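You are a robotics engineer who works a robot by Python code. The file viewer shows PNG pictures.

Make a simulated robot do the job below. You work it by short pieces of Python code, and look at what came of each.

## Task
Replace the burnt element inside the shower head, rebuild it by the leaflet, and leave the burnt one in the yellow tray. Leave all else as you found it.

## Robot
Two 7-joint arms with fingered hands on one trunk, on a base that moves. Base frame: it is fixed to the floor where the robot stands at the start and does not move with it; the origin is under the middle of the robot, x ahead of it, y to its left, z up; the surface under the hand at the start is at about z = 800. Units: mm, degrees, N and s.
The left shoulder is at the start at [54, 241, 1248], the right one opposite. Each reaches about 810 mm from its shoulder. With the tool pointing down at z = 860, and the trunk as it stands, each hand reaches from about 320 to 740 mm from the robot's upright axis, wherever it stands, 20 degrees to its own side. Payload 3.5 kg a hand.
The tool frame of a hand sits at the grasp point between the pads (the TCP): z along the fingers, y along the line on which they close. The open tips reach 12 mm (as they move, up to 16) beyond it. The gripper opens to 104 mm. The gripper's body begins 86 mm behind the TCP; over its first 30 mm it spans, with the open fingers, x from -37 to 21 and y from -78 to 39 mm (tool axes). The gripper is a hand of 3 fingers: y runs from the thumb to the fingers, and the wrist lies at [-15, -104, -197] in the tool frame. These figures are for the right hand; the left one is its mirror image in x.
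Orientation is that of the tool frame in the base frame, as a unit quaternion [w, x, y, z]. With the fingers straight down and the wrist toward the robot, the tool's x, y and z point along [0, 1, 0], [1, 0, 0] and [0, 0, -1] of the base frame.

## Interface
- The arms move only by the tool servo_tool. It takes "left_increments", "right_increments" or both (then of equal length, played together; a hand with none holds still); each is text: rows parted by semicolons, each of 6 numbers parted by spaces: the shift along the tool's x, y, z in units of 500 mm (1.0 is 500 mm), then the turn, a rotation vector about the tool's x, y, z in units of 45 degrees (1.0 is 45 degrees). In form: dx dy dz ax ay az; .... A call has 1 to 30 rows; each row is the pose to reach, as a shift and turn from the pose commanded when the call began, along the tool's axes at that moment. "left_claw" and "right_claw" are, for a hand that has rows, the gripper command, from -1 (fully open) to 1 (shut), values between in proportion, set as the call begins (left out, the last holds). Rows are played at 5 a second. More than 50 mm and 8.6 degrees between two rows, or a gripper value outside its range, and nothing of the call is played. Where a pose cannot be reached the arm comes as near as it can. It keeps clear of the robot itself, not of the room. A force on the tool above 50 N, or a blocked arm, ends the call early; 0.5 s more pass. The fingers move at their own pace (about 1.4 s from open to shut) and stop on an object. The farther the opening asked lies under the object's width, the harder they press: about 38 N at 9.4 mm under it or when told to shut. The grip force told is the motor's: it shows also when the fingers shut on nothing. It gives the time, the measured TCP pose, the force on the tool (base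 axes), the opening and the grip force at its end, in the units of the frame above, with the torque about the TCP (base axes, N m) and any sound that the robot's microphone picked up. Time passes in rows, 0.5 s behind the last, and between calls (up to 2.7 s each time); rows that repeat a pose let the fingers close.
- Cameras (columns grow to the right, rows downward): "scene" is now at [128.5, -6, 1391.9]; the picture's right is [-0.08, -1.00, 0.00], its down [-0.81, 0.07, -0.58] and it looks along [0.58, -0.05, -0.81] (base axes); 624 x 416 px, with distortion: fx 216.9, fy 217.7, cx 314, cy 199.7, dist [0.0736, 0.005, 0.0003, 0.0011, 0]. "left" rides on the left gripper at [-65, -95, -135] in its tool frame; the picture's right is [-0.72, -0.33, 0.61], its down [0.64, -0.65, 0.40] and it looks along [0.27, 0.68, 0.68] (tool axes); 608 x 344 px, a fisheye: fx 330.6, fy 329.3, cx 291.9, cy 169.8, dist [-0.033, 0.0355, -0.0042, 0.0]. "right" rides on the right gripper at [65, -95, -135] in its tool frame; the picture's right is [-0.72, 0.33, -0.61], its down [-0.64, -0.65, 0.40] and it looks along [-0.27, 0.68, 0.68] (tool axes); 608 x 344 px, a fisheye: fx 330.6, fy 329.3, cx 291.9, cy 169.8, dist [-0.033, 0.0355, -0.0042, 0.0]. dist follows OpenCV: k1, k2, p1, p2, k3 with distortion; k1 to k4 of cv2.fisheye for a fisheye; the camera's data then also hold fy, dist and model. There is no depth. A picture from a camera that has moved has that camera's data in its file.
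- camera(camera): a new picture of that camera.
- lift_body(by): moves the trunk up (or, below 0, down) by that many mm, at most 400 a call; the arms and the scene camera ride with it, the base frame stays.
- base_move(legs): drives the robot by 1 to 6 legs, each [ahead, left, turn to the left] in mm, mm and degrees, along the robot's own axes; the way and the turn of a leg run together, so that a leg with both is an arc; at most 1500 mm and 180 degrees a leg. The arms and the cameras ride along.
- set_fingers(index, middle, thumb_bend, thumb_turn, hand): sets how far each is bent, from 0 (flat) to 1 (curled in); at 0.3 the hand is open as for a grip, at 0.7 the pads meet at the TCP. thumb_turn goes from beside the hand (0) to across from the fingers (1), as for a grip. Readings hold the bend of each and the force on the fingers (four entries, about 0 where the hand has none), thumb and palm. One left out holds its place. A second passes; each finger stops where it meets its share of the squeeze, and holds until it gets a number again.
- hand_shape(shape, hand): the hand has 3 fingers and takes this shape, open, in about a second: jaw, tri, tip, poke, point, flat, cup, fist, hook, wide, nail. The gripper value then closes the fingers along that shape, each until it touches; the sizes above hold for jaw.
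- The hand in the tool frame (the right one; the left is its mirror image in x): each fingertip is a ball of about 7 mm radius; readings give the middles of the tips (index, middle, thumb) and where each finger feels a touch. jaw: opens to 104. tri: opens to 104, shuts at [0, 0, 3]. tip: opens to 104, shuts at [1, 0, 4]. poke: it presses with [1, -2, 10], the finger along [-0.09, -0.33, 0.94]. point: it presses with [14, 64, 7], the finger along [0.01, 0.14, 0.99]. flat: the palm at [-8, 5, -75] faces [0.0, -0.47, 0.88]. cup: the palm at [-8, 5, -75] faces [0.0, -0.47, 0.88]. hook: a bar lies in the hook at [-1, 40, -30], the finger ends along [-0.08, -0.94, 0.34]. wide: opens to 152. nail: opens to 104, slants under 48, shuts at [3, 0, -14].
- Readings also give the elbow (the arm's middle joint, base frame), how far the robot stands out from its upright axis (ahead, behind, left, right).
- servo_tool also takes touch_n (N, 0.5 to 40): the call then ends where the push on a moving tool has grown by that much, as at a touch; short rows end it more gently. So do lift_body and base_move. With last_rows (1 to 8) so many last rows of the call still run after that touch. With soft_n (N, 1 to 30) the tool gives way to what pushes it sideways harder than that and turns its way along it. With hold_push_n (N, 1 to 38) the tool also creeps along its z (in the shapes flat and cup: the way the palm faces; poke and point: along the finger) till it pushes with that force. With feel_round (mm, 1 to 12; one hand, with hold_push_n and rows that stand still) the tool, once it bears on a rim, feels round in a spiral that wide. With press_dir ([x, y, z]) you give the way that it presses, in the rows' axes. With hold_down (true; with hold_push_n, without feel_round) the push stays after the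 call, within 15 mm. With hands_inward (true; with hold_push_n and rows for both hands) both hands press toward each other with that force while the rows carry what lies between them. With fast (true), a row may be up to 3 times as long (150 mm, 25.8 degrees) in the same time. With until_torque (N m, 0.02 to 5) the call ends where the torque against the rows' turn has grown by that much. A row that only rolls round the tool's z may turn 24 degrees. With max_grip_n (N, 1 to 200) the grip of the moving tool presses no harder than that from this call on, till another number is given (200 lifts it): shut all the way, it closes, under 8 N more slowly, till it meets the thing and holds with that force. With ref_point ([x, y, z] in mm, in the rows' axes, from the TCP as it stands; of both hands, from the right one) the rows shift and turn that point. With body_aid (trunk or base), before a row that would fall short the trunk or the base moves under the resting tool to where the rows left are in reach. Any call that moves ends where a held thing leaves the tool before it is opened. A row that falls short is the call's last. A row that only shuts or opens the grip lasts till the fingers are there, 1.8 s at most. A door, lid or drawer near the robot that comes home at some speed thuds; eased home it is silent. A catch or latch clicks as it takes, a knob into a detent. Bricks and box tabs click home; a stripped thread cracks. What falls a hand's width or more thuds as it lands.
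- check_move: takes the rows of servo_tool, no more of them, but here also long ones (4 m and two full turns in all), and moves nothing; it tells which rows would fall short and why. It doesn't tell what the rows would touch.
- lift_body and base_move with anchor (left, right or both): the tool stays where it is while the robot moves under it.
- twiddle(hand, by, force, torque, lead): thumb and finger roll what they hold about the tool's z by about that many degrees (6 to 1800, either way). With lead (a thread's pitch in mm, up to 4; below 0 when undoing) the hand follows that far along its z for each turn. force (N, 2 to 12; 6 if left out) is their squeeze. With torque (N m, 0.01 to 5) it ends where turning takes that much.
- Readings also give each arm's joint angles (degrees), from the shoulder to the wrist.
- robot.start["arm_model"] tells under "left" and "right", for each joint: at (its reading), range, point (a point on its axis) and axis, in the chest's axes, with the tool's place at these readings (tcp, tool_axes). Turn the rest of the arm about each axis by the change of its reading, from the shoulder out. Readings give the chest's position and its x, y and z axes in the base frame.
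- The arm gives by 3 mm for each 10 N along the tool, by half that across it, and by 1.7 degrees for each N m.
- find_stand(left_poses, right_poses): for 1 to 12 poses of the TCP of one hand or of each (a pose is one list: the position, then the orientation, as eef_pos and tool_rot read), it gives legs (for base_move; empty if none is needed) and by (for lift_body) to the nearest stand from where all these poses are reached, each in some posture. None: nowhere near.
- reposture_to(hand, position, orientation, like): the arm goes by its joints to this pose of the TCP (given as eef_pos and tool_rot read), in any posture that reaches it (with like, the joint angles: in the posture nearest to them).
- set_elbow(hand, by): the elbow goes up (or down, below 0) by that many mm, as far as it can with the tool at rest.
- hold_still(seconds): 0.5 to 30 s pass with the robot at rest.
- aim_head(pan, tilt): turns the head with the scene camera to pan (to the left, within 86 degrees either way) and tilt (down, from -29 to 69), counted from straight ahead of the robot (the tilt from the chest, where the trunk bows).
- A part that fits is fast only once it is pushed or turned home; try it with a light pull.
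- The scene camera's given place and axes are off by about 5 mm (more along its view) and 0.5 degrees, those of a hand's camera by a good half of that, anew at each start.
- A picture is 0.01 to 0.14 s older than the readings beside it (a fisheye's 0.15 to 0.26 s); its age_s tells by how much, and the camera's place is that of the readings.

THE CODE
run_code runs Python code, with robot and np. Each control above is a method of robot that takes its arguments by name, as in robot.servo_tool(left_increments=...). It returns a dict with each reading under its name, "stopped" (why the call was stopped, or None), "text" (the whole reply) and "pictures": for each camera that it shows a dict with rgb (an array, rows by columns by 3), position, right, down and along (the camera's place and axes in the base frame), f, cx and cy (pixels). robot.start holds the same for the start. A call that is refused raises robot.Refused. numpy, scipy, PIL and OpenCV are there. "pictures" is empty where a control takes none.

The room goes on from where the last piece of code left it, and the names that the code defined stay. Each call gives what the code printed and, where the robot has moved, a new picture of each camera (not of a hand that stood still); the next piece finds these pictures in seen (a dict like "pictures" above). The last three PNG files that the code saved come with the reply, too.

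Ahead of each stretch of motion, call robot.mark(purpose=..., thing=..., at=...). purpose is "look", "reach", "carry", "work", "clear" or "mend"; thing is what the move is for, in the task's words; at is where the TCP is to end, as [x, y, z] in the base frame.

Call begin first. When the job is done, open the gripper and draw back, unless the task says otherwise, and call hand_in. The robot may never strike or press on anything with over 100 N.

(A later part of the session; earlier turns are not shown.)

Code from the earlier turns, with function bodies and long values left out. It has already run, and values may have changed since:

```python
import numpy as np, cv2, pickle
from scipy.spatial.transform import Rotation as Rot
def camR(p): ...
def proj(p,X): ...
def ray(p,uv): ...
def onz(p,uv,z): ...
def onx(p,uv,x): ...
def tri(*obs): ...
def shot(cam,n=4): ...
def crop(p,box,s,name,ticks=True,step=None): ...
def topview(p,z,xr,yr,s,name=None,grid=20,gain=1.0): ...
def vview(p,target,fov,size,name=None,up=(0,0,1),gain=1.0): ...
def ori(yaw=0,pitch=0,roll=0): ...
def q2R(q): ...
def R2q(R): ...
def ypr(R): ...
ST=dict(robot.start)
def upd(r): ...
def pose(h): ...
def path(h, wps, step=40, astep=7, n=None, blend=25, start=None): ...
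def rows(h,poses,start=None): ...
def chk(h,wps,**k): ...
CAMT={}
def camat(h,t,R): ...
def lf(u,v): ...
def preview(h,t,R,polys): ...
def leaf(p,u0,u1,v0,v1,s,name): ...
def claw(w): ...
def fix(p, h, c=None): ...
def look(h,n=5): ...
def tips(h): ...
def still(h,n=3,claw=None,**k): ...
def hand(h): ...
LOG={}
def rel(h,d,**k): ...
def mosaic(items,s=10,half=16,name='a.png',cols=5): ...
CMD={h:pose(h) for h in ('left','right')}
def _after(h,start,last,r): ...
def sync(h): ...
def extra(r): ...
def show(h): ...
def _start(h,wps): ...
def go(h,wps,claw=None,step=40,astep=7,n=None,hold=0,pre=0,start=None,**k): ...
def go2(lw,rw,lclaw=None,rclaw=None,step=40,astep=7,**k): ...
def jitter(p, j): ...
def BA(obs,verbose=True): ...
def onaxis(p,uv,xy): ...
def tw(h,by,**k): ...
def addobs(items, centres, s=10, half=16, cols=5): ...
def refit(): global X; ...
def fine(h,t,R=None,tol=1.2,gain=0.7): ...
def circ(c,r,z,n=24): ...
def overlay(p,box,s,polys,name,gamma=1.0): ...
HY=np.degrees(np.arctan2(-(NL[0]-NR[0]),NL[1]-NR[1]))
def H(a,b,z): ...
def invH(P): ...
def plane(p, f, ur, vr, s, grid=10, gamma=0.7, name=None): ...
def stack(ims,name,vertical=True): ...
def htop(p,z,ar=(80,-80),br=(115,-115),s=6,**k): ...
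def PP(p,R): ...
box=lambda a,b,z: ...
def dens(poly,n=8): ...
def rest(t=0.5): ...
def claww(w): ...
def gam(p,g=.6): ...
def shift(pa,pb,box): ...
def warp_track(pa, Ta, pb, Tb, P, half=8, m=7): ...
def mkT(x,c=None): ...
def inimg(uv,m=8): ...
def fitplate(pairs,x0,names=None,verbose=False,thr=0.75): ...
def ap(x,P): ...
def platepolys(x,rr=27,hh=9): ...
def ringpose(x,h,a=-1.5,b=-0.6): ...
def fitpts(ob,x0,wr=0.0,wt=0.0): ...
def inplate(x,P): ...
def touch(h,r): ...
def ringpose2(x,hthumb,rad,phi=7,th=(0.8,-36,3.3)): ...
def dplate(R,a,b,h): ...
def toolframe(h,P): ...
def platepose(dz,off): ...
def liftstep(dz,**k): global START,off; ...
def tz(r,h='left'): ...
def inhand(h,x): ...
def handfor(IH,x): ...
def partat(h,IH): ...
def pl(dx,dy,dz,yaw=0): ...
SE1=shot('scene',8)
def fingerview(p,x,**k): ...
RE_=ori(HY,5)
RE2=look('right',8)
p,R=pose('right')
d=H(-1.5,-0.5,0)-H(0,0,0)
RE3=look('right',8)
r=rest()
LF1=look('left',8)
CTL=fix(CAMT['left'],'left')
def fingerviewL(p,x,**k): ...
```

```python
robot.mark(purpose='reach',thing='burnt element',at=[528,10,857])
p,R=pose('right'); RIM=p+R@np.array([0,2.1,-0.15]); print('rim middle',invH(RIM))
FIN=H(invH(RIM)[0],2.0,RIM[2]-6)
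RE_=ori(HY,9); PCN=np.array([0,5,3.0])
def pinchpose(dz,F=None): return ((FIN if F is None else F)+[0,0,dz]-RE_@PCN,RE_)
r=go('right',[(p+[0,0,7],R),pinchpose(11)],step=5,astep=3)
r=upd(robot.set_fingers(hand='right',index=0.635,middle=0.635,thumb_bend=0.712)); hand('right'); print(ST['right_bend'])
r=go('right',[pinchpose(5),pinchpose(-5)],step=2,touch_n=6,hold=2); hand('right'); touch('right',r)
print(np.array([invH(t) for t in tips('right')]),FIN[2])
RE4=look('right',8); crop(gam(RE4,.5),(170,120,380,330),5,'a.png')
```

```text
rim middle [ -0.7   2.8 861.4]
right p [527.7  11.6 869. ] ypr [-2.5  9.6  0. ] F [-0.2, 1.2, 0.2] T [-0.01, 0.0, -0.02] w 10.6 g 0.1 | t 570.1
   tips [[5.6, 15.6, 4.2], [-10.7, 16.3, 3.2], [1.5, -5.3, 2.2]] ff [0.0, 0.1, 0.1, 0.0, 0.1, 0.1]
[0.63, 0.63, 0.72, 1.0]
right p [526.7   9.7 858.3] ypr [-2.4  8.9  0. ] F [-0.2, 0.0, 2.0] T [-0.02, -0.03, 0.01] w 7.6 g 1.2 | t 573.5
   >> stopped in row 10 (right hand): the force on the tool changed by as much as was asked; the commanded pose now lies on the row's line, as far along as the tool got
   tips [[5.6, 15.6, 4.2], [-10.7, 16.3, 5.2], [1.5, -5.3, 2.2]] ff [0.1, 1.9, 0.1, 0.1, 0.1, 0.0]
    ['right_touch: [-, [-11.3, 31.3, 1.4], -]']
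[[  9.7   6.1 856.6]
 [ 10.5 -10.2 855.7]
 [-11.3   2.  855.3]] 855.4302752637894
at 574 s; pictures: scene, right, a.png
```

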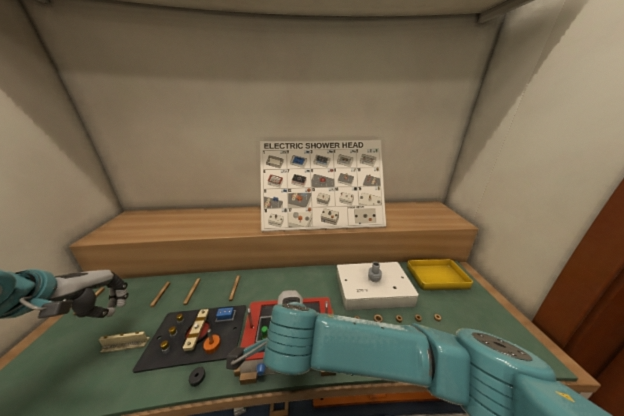

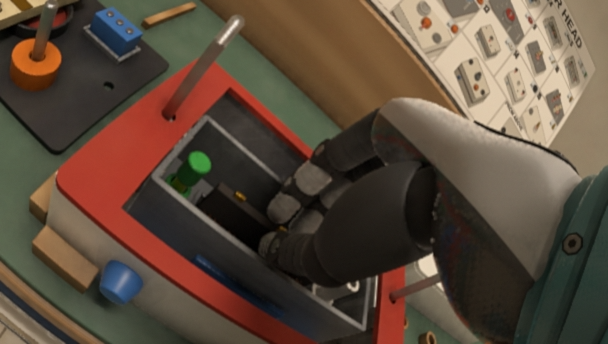

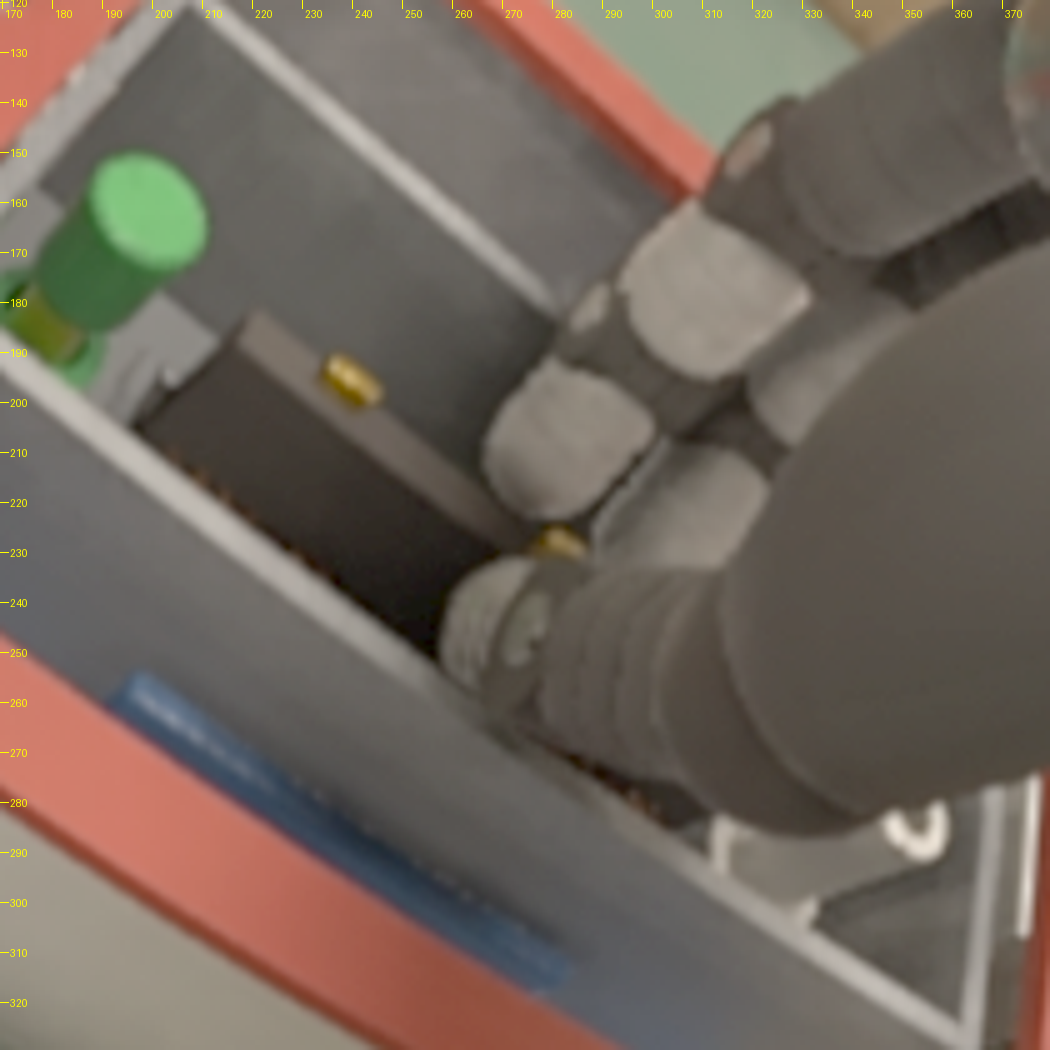

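```python
import inspect
print(RE_,PCN,FIN)
show('right');hand('right');show('left');hand('left')
print(CMD)
from PIL import Image
pr=look('right'); pl=look('left'); ps=shot('scene')
Image.fromarray(pr['rgb']).resize((1216,688),Image.LANCZOS).save('r.png')
Image.fromarray(pl['rgb']).resize((1216,688),Image.LANCZOS).save('l.png')
Image.fromarray(ps['rgb']).resize((1248,832),Image.LANCZOS).save('s.png')
```

```text
[[ 0.   1.   0.2]
 [ 1.  -0.  -0. ]
 [ 0.   0.2 -1. ]] [0. 5. 3.] [532.4  10.9 855.4]
right p [526.7   9.7 858.3] ypr [-2.4  8.9  0. ] F [-0.2, 0.0, 2.0] T [-0.02, -0.03, 0.01] w 7.6 g 1.2 | t 573.5
   tips [[5.6, 15.6, 4.2], [-10.7, 16.3, 5.2], [1.5, -5.3, 2.2]] ff [0.1, 1.9, 0.1, 0.1, 0.1, 0.0]
left p [570.9 385.6 914.8] ypr [-2.4  0.1 -0.2] F [0.1, -0.5, 0.4] T [-0.01, -0.02, -0.01] w 9.9 g 0.2 | t 573.5
   tips [[-6.0, 31.2, 3.8], [11.0, 30.1, 4.1], [-3.7, 7.6, -3.1]] ff [0.1, 0.1, 0.0, 0.0, 0.0, 0.1]
{'left': (array([571.7, 385.2, 914.9]), array([[ 0.,  1.,  0.],
       [ 1., -0., -0.],
       [-0.,  0., -1.]])), 'right': (array([526.7,   9.7, 858.3]), array([[ 0. ,  1. ,  0.2],
       [ 1. , -0. , -0. ],
       [ 0. ,  0.2, -1. ]]))}
at 574 s; pictures: r.png, l.png, s.png
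```

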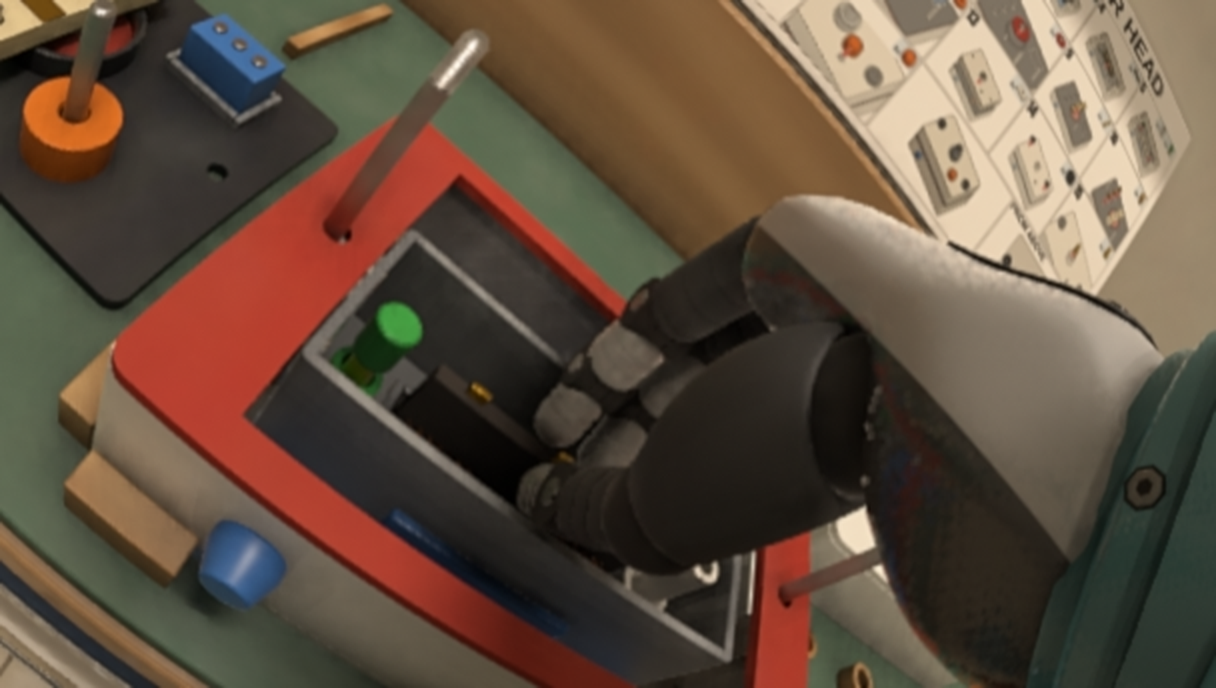

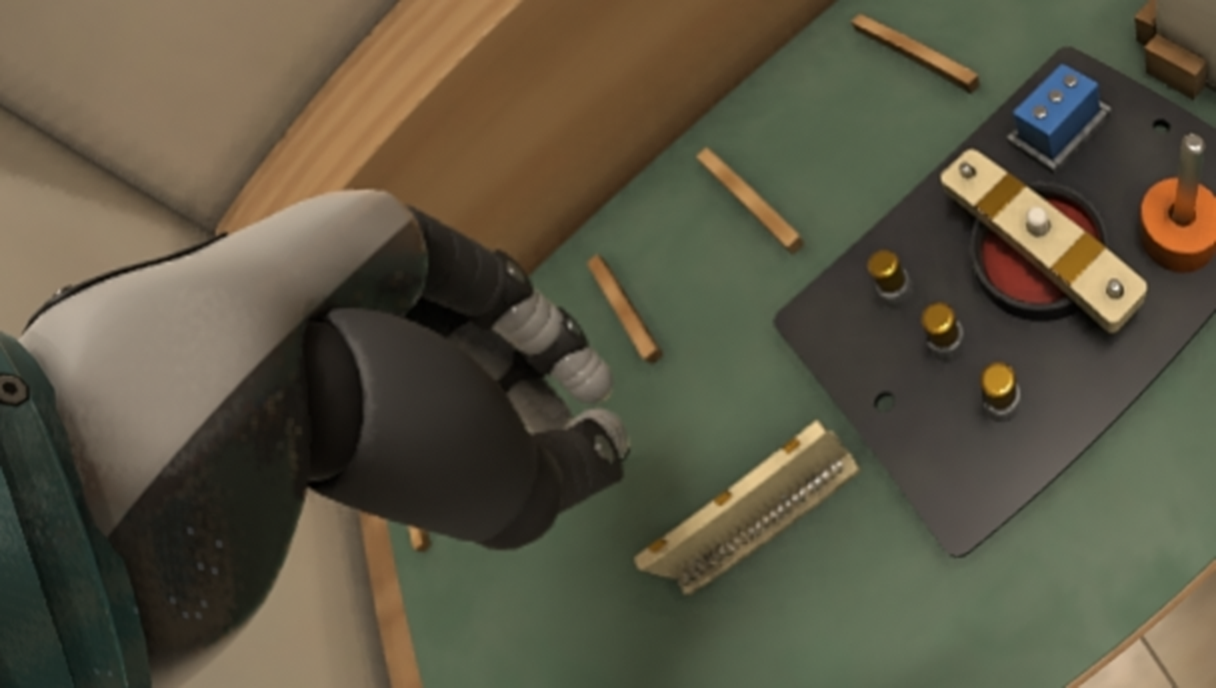

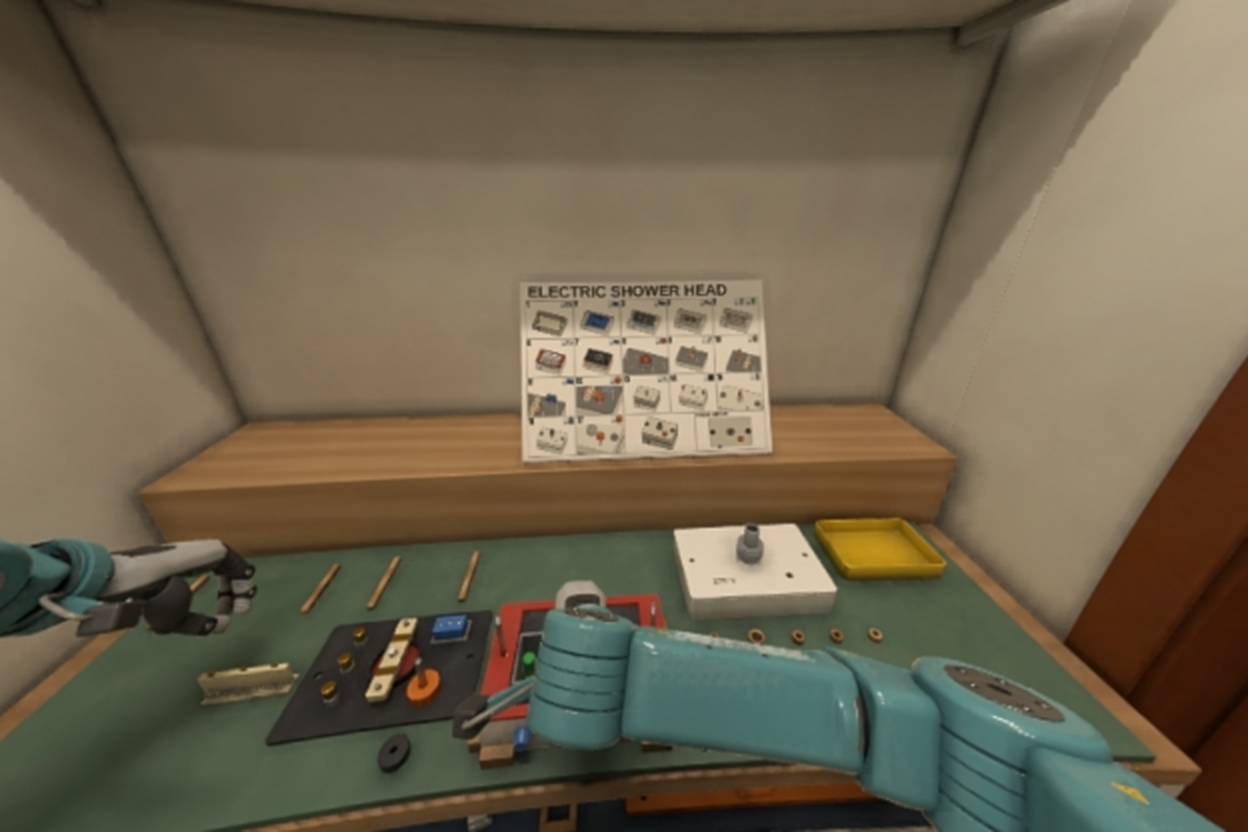

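```python
RE0=look('right')
robot.mark(purpose='reach',thing='burnt element',at=[526.7,9.7,858.3])
r=upd(robot.set_fingers(index=0.72,middle=0.72,thumb_bend=0.78,hand='right'))
show('right');hand('right');touch('right',r);extra(r)
print(np.array([invH(t) for t in tips('right')]))
print([l for l in r['text'].split('\n') if l.startswith('right')])
RE1=look('right')
crop(gam(RE1),(170,130,380,330),5,'a.png')
```

```text
right p [528.1  10.1 861.4] ypr [-2.4  9.   0.1] F [-1.4, -0.2, 5.5] T [0.07, -0.11, 0.03] w 0.0 g 18.5 | t 574.7
   tips [[6.6, 14.1, 4.5], [-10.7, 13.1, 4.1], [2.2, 4.3, -0.8]] ff [8.9, 5.6, 0.1, 0.0, 21.2, 0.1]
    ['right_touch: [[6.4, 10.0, 7.2], [-10.2, 10.4, 6.2], [2.1, 5.5, 3.3]]']
[[  9.6   7.6 859.2]
 [  8.6  -9.7 859.4]
 [ -0.9   3.2 862.9]]
['right_eef_pos: [528.1, 10.1, 861.4]', 'right_tool_rot: [0.056, 0.72, 0.69, 0.055]', 'right_contact_force: [-1.4, -0.2, 5.5]', 'right_mean force: [-1.01, -0.43, 2.72]', 'right_ft_torque: [0.07, -0.11, 0.03]', 'right_gripper_width: 0.0', 'right_grip_force: 18.5', 'right_shape: fingers', 'right_bend: [0.63, 0.64, 0.74, 1.0]', 'right_finger forces: [8.9, 5.6, 0.1, 0.0, 21.2, 0.1]', 'right_fingertips: [[6.6, 14.1, 4.5], [-10.7, 13.1, 4.1], [2.2, 4.3, -0.8]]', 'right_touch: [[6.4, 10.0, 7.2], [-10.2, 10.4, 6.2], [2.1, 5.5, 3.3]]', 'right_joint angles: [68.0, 11.1, -76.3, 102.8, 13.9, -96.3, 79.1]', 'right_elbow: [339.5, -271.5, 992.5]']
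at 575 s; pictures: scene, right, a.png
```

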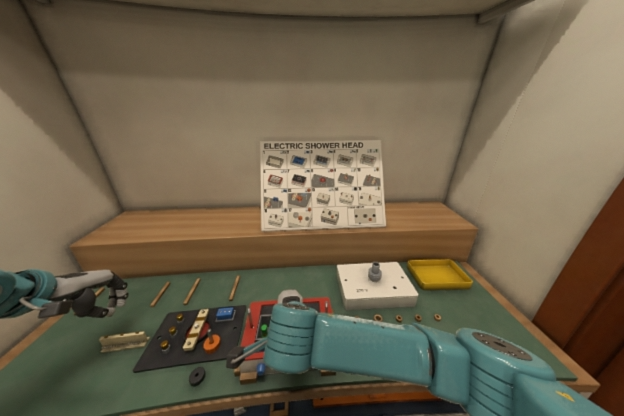

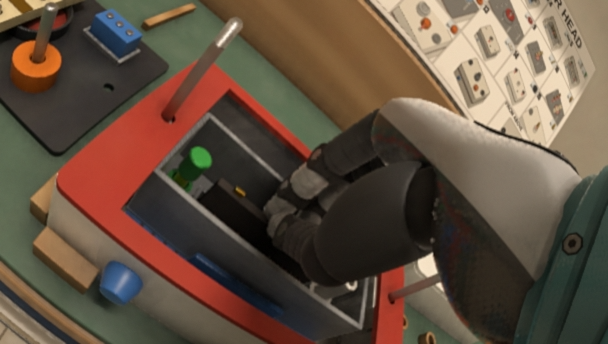

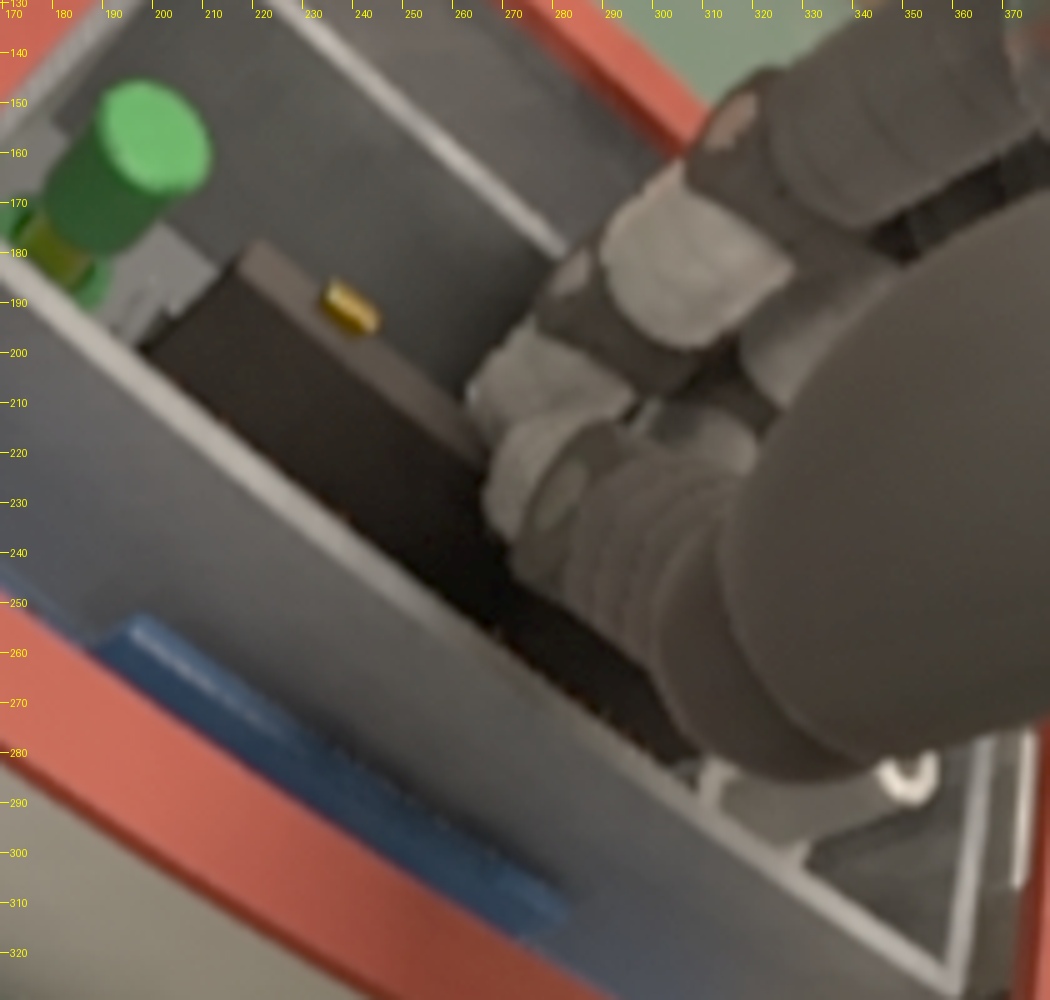

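```python
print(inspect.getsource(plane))
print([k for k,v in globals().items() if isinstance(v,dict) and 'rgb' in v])
print(list(LOG.keys()))
print(RE0.keys())
p0=np.array([526.7,9.7,858.3]);R0=ori(-2.4,8.9,0)
def side(p,P,R,x,name=None,yr=(-70,70),zr=(-90,25),s=7):
    return plane(gam(p),lambda U,V:P+np.stack([np.full_like(U,x),U,V],-1)@R.T,yr,zr,s,name=name)
ims=[side(RE0,p0,R0,7),side(RE0,p0,R0,2)]
stack(ims,'a.png',vertical=False)
```

```text
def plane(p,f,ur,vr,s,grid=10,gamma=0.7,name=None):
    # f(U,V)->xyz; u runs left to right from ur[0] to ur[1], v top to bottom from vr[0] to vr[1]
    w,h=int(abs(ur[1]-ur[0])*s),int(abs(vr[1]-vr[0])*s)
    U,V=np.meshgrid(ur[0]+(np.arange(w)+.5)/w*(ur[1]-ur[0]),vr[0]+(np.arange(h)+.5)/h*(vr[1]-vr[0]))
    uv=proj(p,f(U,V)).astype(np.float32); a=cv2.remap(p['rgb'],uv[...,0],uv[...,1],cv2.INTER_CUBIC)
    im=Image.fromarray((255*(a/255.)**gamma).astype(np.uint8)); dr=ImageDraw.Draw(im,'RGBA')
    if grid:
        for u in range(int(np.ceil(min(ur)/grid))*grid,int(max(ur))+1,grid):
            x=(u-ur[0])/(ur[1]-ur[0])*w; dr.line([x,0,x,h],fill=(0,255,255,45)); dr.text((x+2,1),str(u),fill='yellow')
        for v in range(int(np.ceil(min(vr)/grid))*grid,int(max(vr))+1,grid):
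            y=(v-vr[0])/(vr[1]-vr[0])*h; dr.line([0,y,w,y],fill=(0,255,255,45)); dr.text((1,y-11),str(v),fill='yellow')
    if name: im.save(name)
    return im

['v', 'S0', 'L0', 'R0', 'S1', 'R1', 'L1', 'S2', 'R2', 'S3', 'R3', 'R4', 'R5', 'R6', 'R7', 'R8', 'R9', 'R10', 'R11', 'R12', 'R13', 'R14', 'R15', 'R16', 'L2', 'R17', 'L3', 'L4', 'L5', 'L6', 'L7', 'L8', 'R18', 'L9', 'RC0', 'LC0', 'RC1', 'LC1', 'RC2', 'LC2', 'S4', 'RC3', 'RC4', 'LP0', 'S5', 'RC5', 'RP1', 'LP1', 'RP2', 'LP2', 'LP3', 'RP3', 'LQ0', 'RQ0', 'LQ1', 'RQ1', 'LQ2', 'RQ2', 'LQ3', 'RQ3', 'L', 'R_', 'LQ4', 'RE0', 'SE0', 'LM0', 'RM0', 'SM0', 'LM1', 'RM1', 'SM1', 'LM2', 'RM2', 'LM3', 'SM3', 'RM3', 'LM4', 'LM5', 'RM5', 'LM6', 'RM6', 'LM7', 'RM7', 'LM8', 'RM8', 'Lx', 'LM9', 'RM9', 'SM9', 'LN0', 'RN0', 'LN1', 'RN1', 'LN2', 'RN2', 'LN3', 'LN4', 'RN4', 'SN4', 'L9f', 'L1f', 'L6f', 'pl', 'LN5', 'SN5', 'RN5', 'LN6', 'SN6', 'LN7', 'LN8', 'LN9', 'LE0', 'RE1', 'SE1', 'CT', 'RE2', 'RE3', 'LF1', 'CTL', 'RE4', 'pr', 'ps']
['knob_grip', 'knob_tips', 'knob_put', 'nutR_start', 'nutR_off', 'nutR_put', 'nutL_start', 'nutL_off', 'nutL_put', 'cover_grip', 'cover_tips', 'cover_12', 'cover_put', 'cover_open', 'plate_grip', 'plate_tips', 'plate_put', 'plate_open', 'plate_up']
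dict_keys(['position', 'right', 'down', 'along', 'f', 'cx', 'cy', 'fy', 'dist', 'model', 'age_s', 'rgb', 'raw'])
at 575 s; pictures: a.png
```

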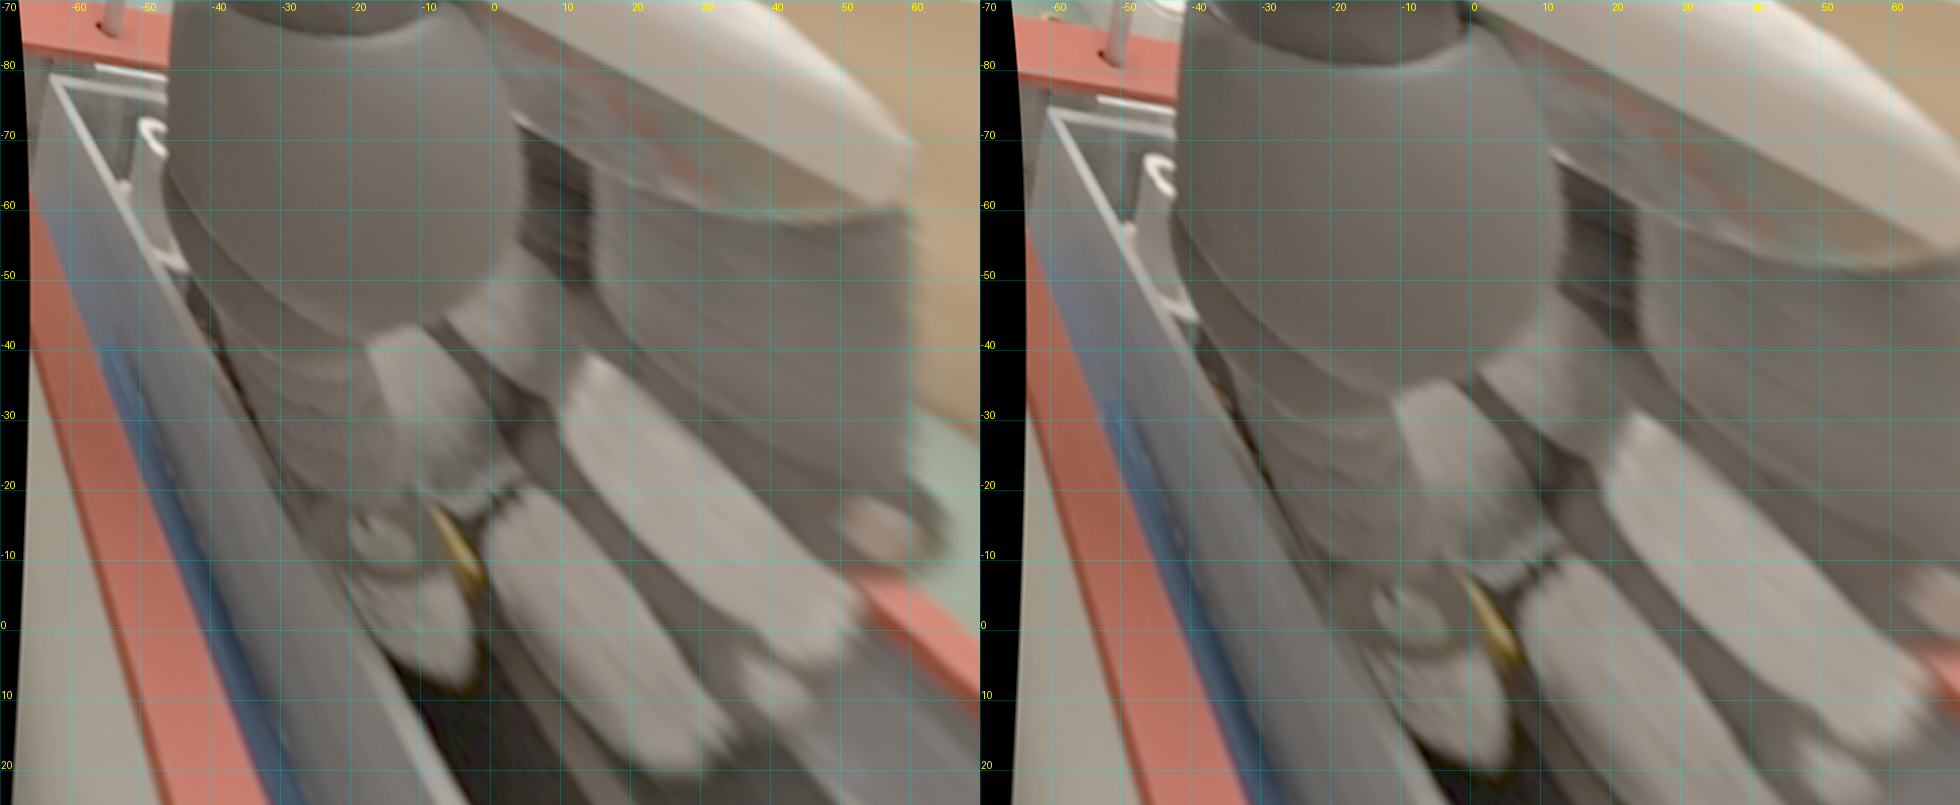

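```python
for n in ['RE2','RE3','RE4','SE1','LE0','LN9','RN5','SN6','SN5']:
    p=globals()[n]; print(n,np.round(p['position'],1),np.round(p['along'],2))
stack([Image.fromarray(gam(RE2)['rgb']).resize((1216,688),Image.BICUBIC),Image.fromarray(gam(RE3)['rgb']).resize((1216,688),Image.BICUBIC)],'a.png')
ims=[htop(RE2,855,ar=(50,-50),br=(85,-85),s=6),htop(RE3,855,ar=(50,-50),br=(85,-85),s=6)]
stack(ims,'b.png')
uv=proj(SE1,H(0,0,855));print(uv)
crop(gam(SE1),(int(uv[0])-60,int(uv[1])-45,int(uv[0])+60,int(uv[1])+45),9,'c.png')
```

```text
RE2 [ 433.9   81.2 1005.1] [ 0.7 -0.3 -0.6]
RE3 [429.9  78.8 986.2] [ 0.7 -0.3 -0.6]
RE4 [417.8  78.5 975.3] [ 0.8 -0.3 -0.6]
SE1 [ 186.8  -10.  1334.4] [ 0.9 -0.1 -0.4]
LE0 [ 476.   323.9 1047.8] [ 0.7  0.2 -0.7]
LN9 [537.3 329.  997. ] [ 0.1 -0.7 -0.7]
RN5 [ 458.2 -191.4 1095.2] [ 0.7  0.3 -0.7]
SN6 [ 186.5  -10.  1335.1] [ 0.9 -0.1 -0.4]
SN5 [ 186.7   -9.9 1335.1] [ 0.9 -0.1 -0.4]
[290.2 325.1]
at 575 s; pictures: a.png, b.png, c.png
```

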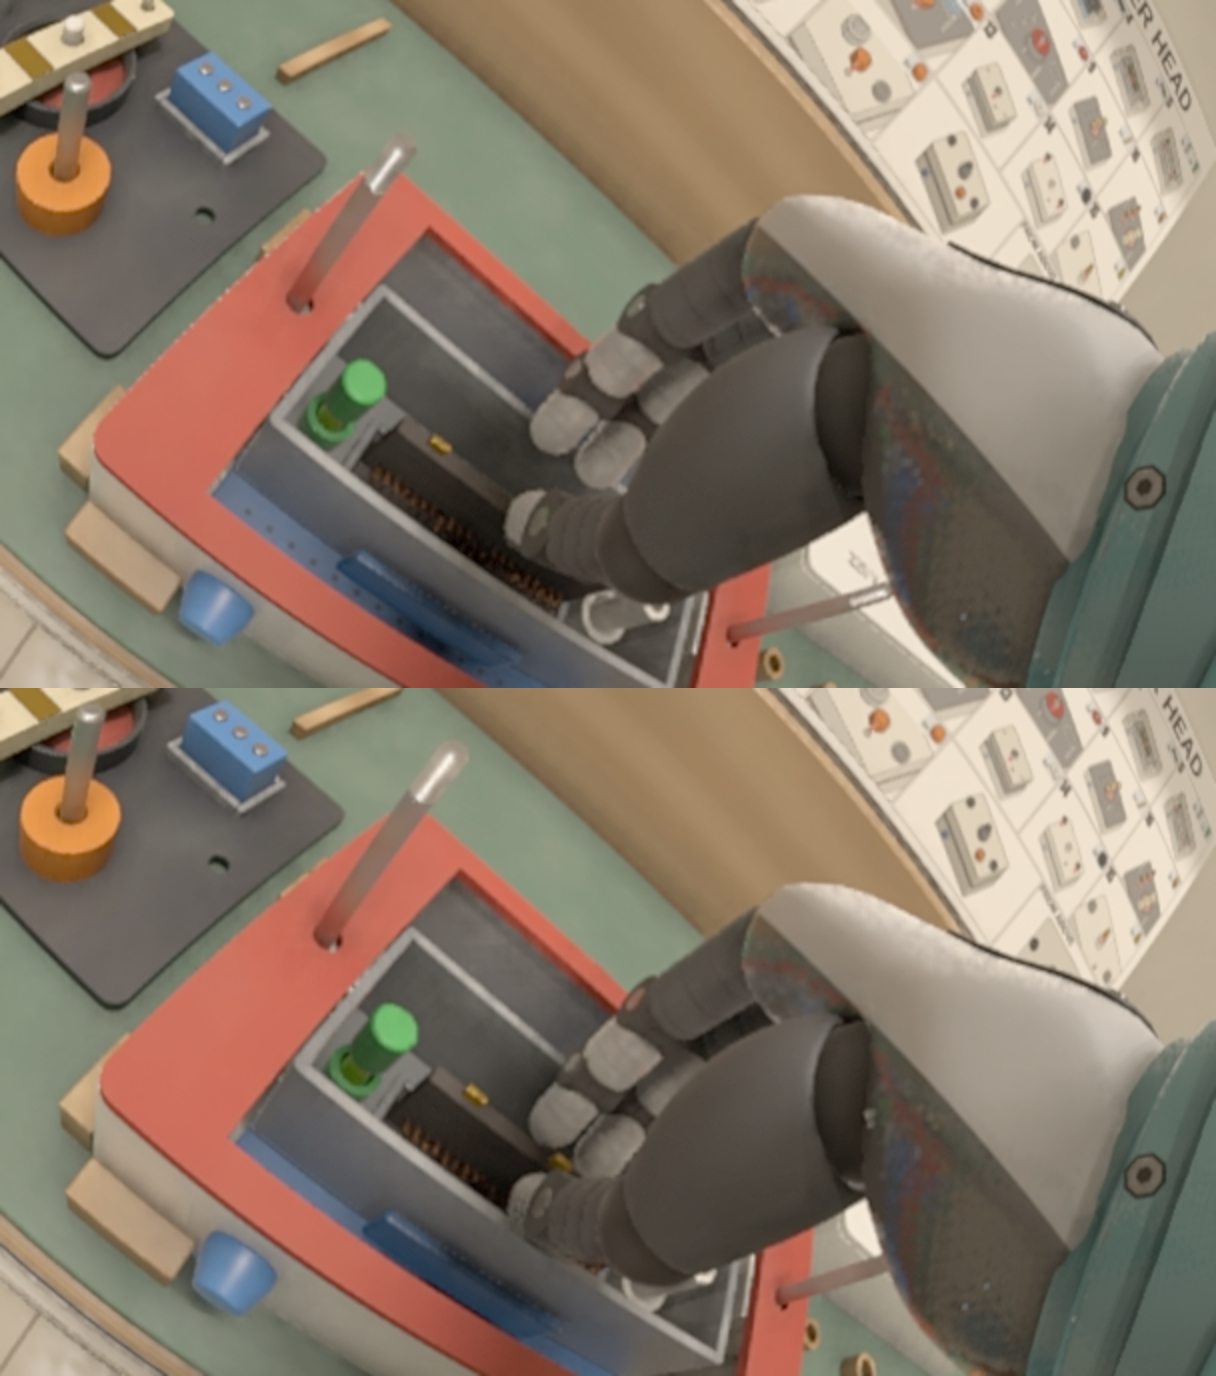

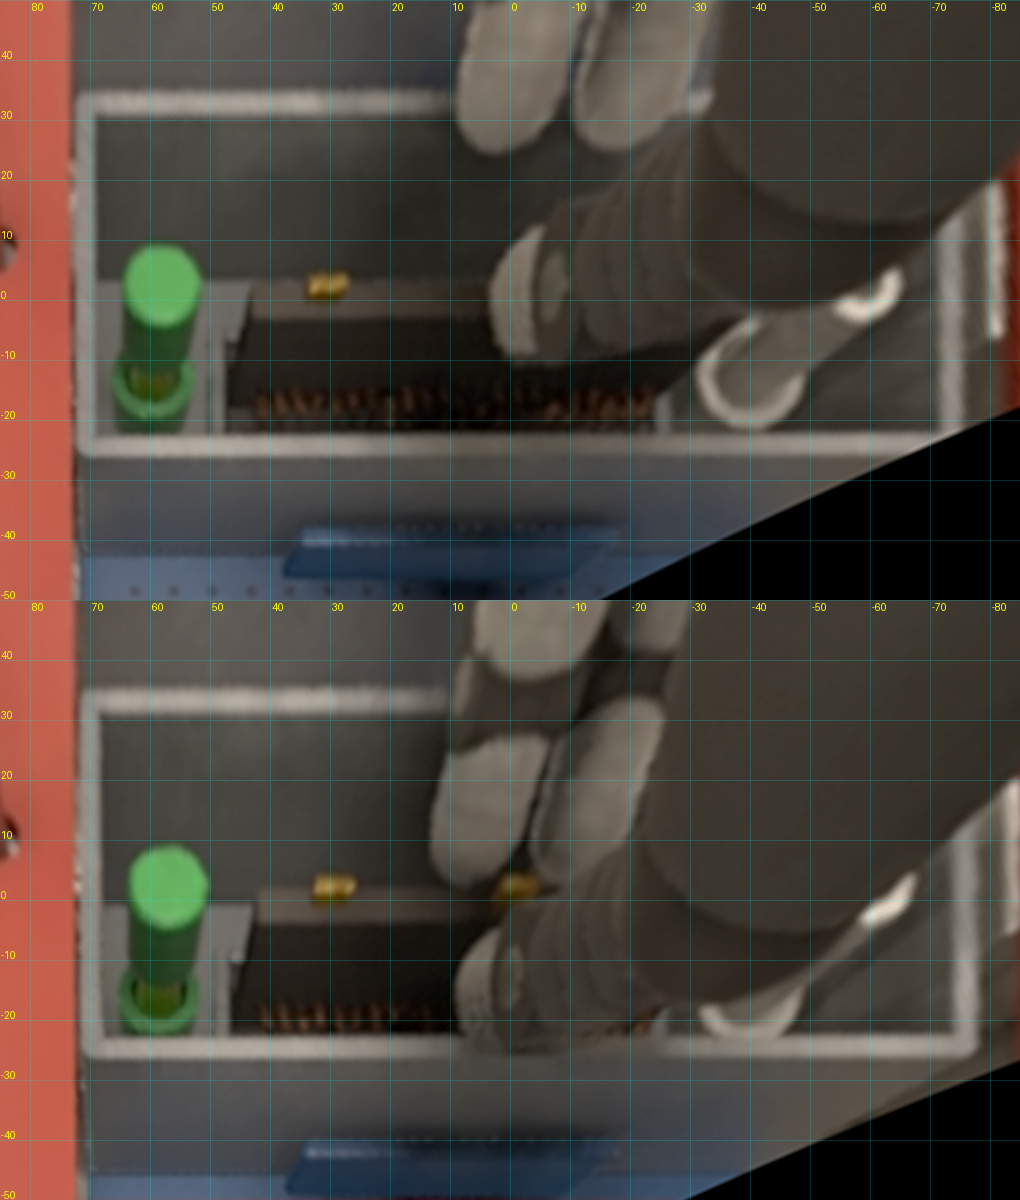

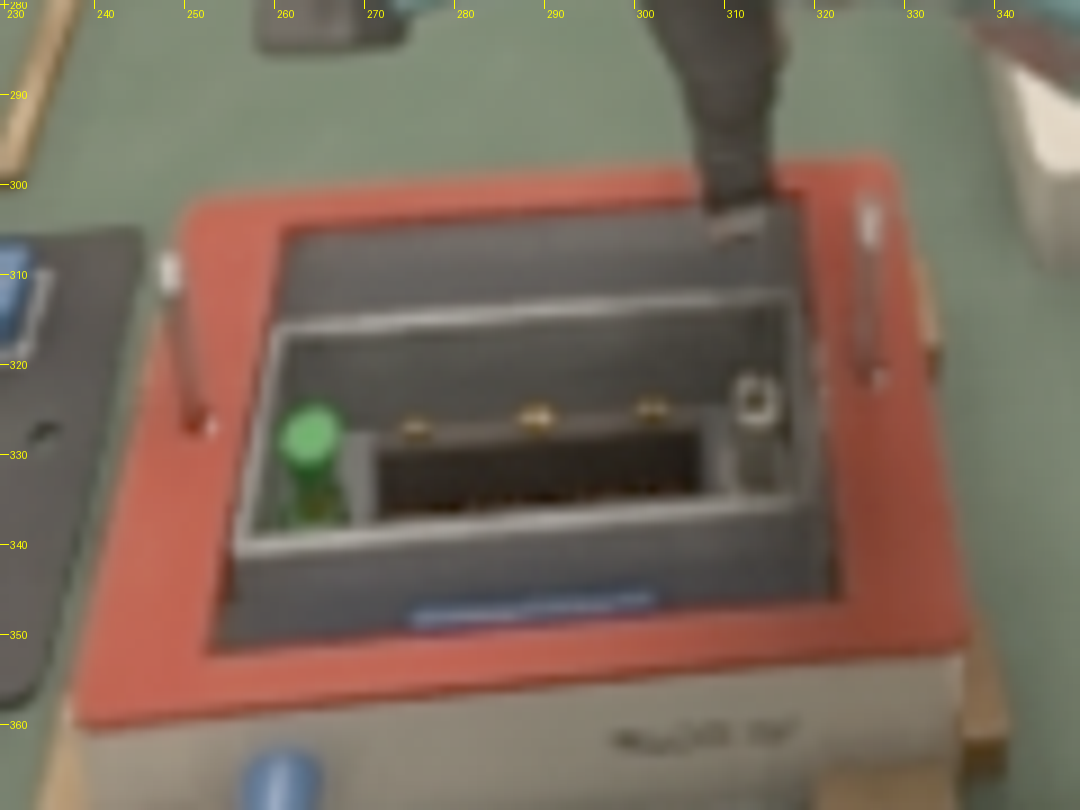

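```python
robot.mark(purpose='reach',thing='new element',at=[571,385.6,914.8])
def sf(h,**k):
    r=upd(robot.set_fingers(hand=h,**k)); show(h); hand(h); print('    bend',ST[h+'_bend']); touch(h,r); extra(r); return r
sf('left',index=.40,middle=.66,thumb_bend=.70,thumb_turn=.92)
rest(0.5); hand('left')
LF2=look('left')
crop(gam(LF2),(180,80,420,320),4,'a.png')
```

```text
left p [570.7 385.6 915.1] ypr [-2.4  0.1 -0.2] F [0.0, 0.0, -0.8] T [0.0, 0.03, 0.0] w 40.8 g 0.0 | t 575.7
   tips [[-6.2, 45.9, 3.4], [10.6, 13.4, 3.5], [-9.8, -10.4, 2.5]] ff [0.0, 0.0, 0.1, 0.1, 0.1, 0.0]
    bend [0.4, 0.65, 0.7, 0.96]
    []
   tips [[-6.2, 45.9, 3.4], [11.2, 11.8, 4.3], [-9.8, -10.4, 2.5]] ff [0.0, 0.0, 0.0, 0.0, 0.0, 0.0]
at 576 s; pictures: scene, left, a.png
```

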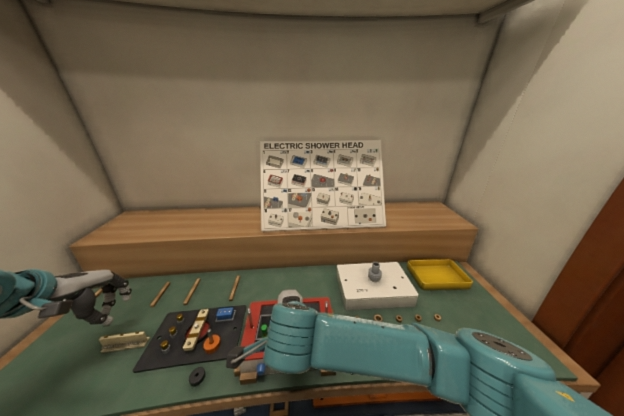

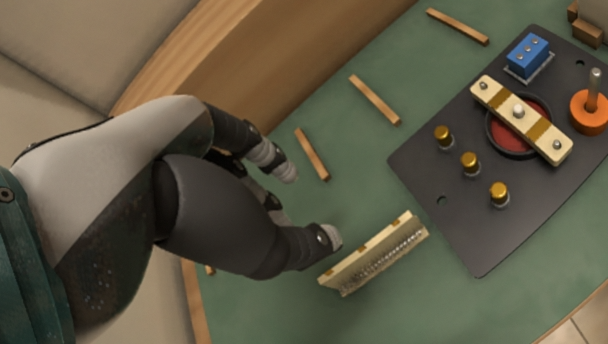

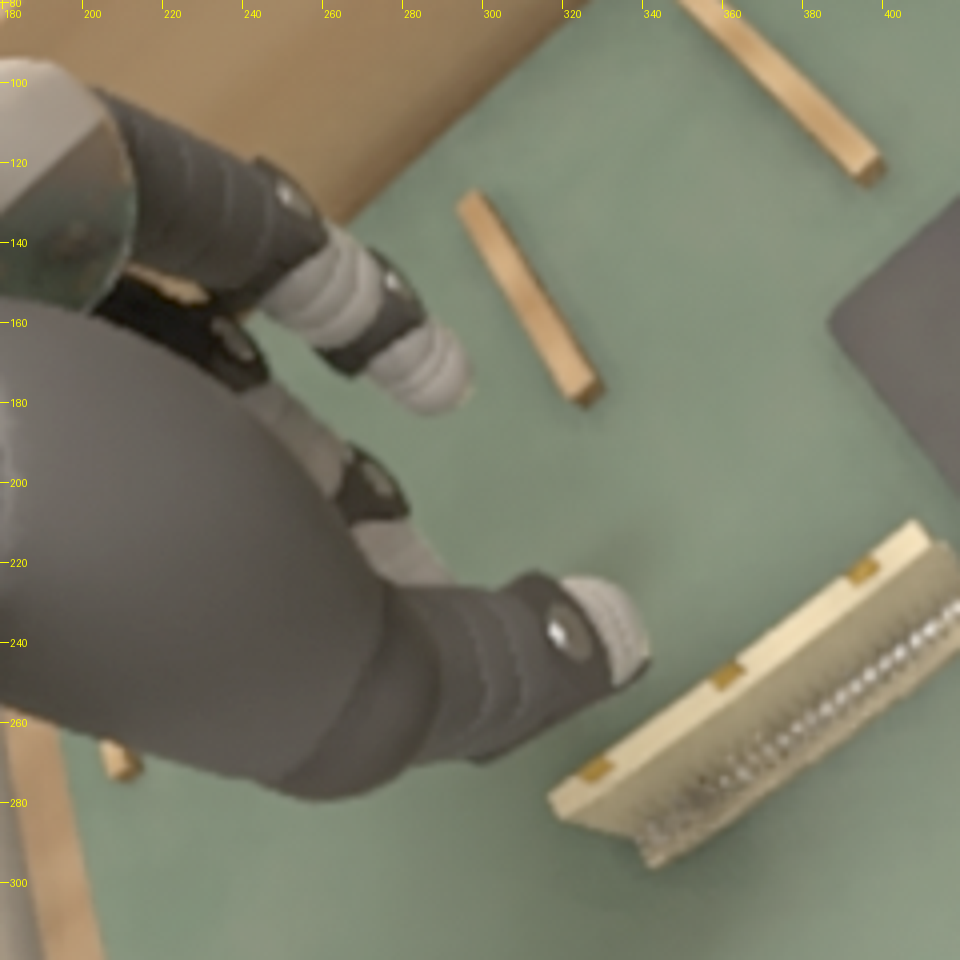

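```python
def slant(h,nt,pitch,sdir=None):
    # nt: thumb->middle direction in tool axes; returns R with nt along +a (head frame), fingers' side raised by pitch
    n=np.array(nt,float); n/=np.linalg.norm(n)
    up=np.array([0,0,-1.]); up-=n*(up@n); up/=np.linalg.norm(up)
    s=np.cross(up,n)   # n,s,up right-handed: s along +b
    sg=1 if h=='right' else -1
    A=np.stack([n,s,up],1)
    B=Rot.from_euler('z',HY,degrees=True).as_matrix()@Rot.from_euler('x',sg*pitch,degrees=True).as_matrix()
    return B@A.T
nR=np.array([-18.7,8.7,2.0]); RS=slant('right',nR,10); print(ypr(RS))
cR=np.array([-1.7,2.6,3.0])
t=H(-0.3,2,874)-RS@cR; print(t)
p,R=pose('right')
wps=[(p+[0,0,10],R),(t,RS)]
chk('right',wps+[(t-[0,0,25],RS)])
for q in [(6,52.5,3.4),(-11,7,4),(7.7,-1.7,2)]: print(invH(t-[0,0,25]+RS@np.array(q)))
print('stud in tool',RS.T@(np.array([529.5,-76,927.5])-(t-[0,0,25])))
```

```text
[62.3 11.4 -0.8]
[529.8   9.  876.4]
right every row is in reach
right fingertips at the last pose, as now bent (base frame): [[530.0, 25.0, 845.0], [546.0, 16.0, 845.0], [528.0, 13.0, 850.0]]
[ 13.7  49.6 858.4]
[ 10.    2.1 849. ]
[-10.7   2.1 849. ]
stud in tool [-40.3 -58.9 -89. ]
at 576 s; pictures: scene
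```

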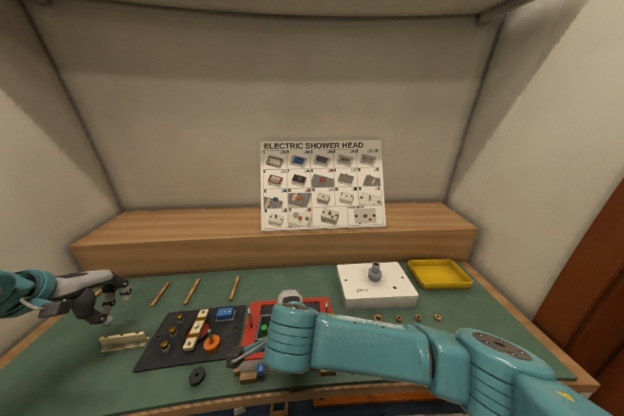

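```python
robot.mark(purpose='mend',thing='burnt element',at=list(np.round(t,1)))
p,R=pose('right')
go('right',[(p+[0,0,12],R),(t,RS)],astep=8)
sf('right',index=.35,middle=.70,thumb_bend=.725,thumb_turn=.92)
rest(0.5); show('right'); hand('right')
print(np.array([invH(q) for q in tips('right')]))
RF0=look('right')
Image.fromarray(gam(RF0)['rgb']).resize((1216,688),Image.BICUBIC).save('a.png')
htop(RF0,855.4,ar=(50,-50),br=(85,-85),s=6,name='b.png')
```

```text
right p [527.9   9.8 870. ] ypr [ 6.7  9.1 -0.4] F [-0.2, 0.3, 0.1] T [-0.04, 0.03, 0.01] w 0.0 g 0.1 | t 577.3
   >> stopped in row 4 (right hand): the held thing left the tool; the commanded pose is now the measured one
right p [527.5   9.8 870.1] ypr [ 6.6  9.1 -0.4] F [0.3, -0.2, -0.1] T [0.01, 0.0, 0.06] w 38.7 g 0.1 | t 578.3
   tips [[5.9, 49.2, 5.0], [-11.4, 6.9, 3.3], [10.1, -5.4, 1.9]] ff [0.0, 0.1, 0.1, 0.1, 0.0, 0.0]
    bend [0.37, 0.69, 0.73, 0.96]
    []
right p [527.5   9.8 870.1] ypr [ 6.6  9.1 -0.4] F [0.1, -0.1, -0.9] T [0.02, 0.0, 0.02] w 43.1 g 0.0 | t 578.9
   tips [[6.6, 52.6, 4.5], [-11.4, 6.9, 3.3], [11.2, -5.8, 2.4]] ff [0.0, 0.0, 0.1, 0.0, 0.0, 0.0]
[[ 45.4  15.3 873.9]
 [  3.4  -9.5 868. ]
 [-12.6  10.9 866.7]]
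at 579 s; pictures: scene, right, a.png, b.png
```

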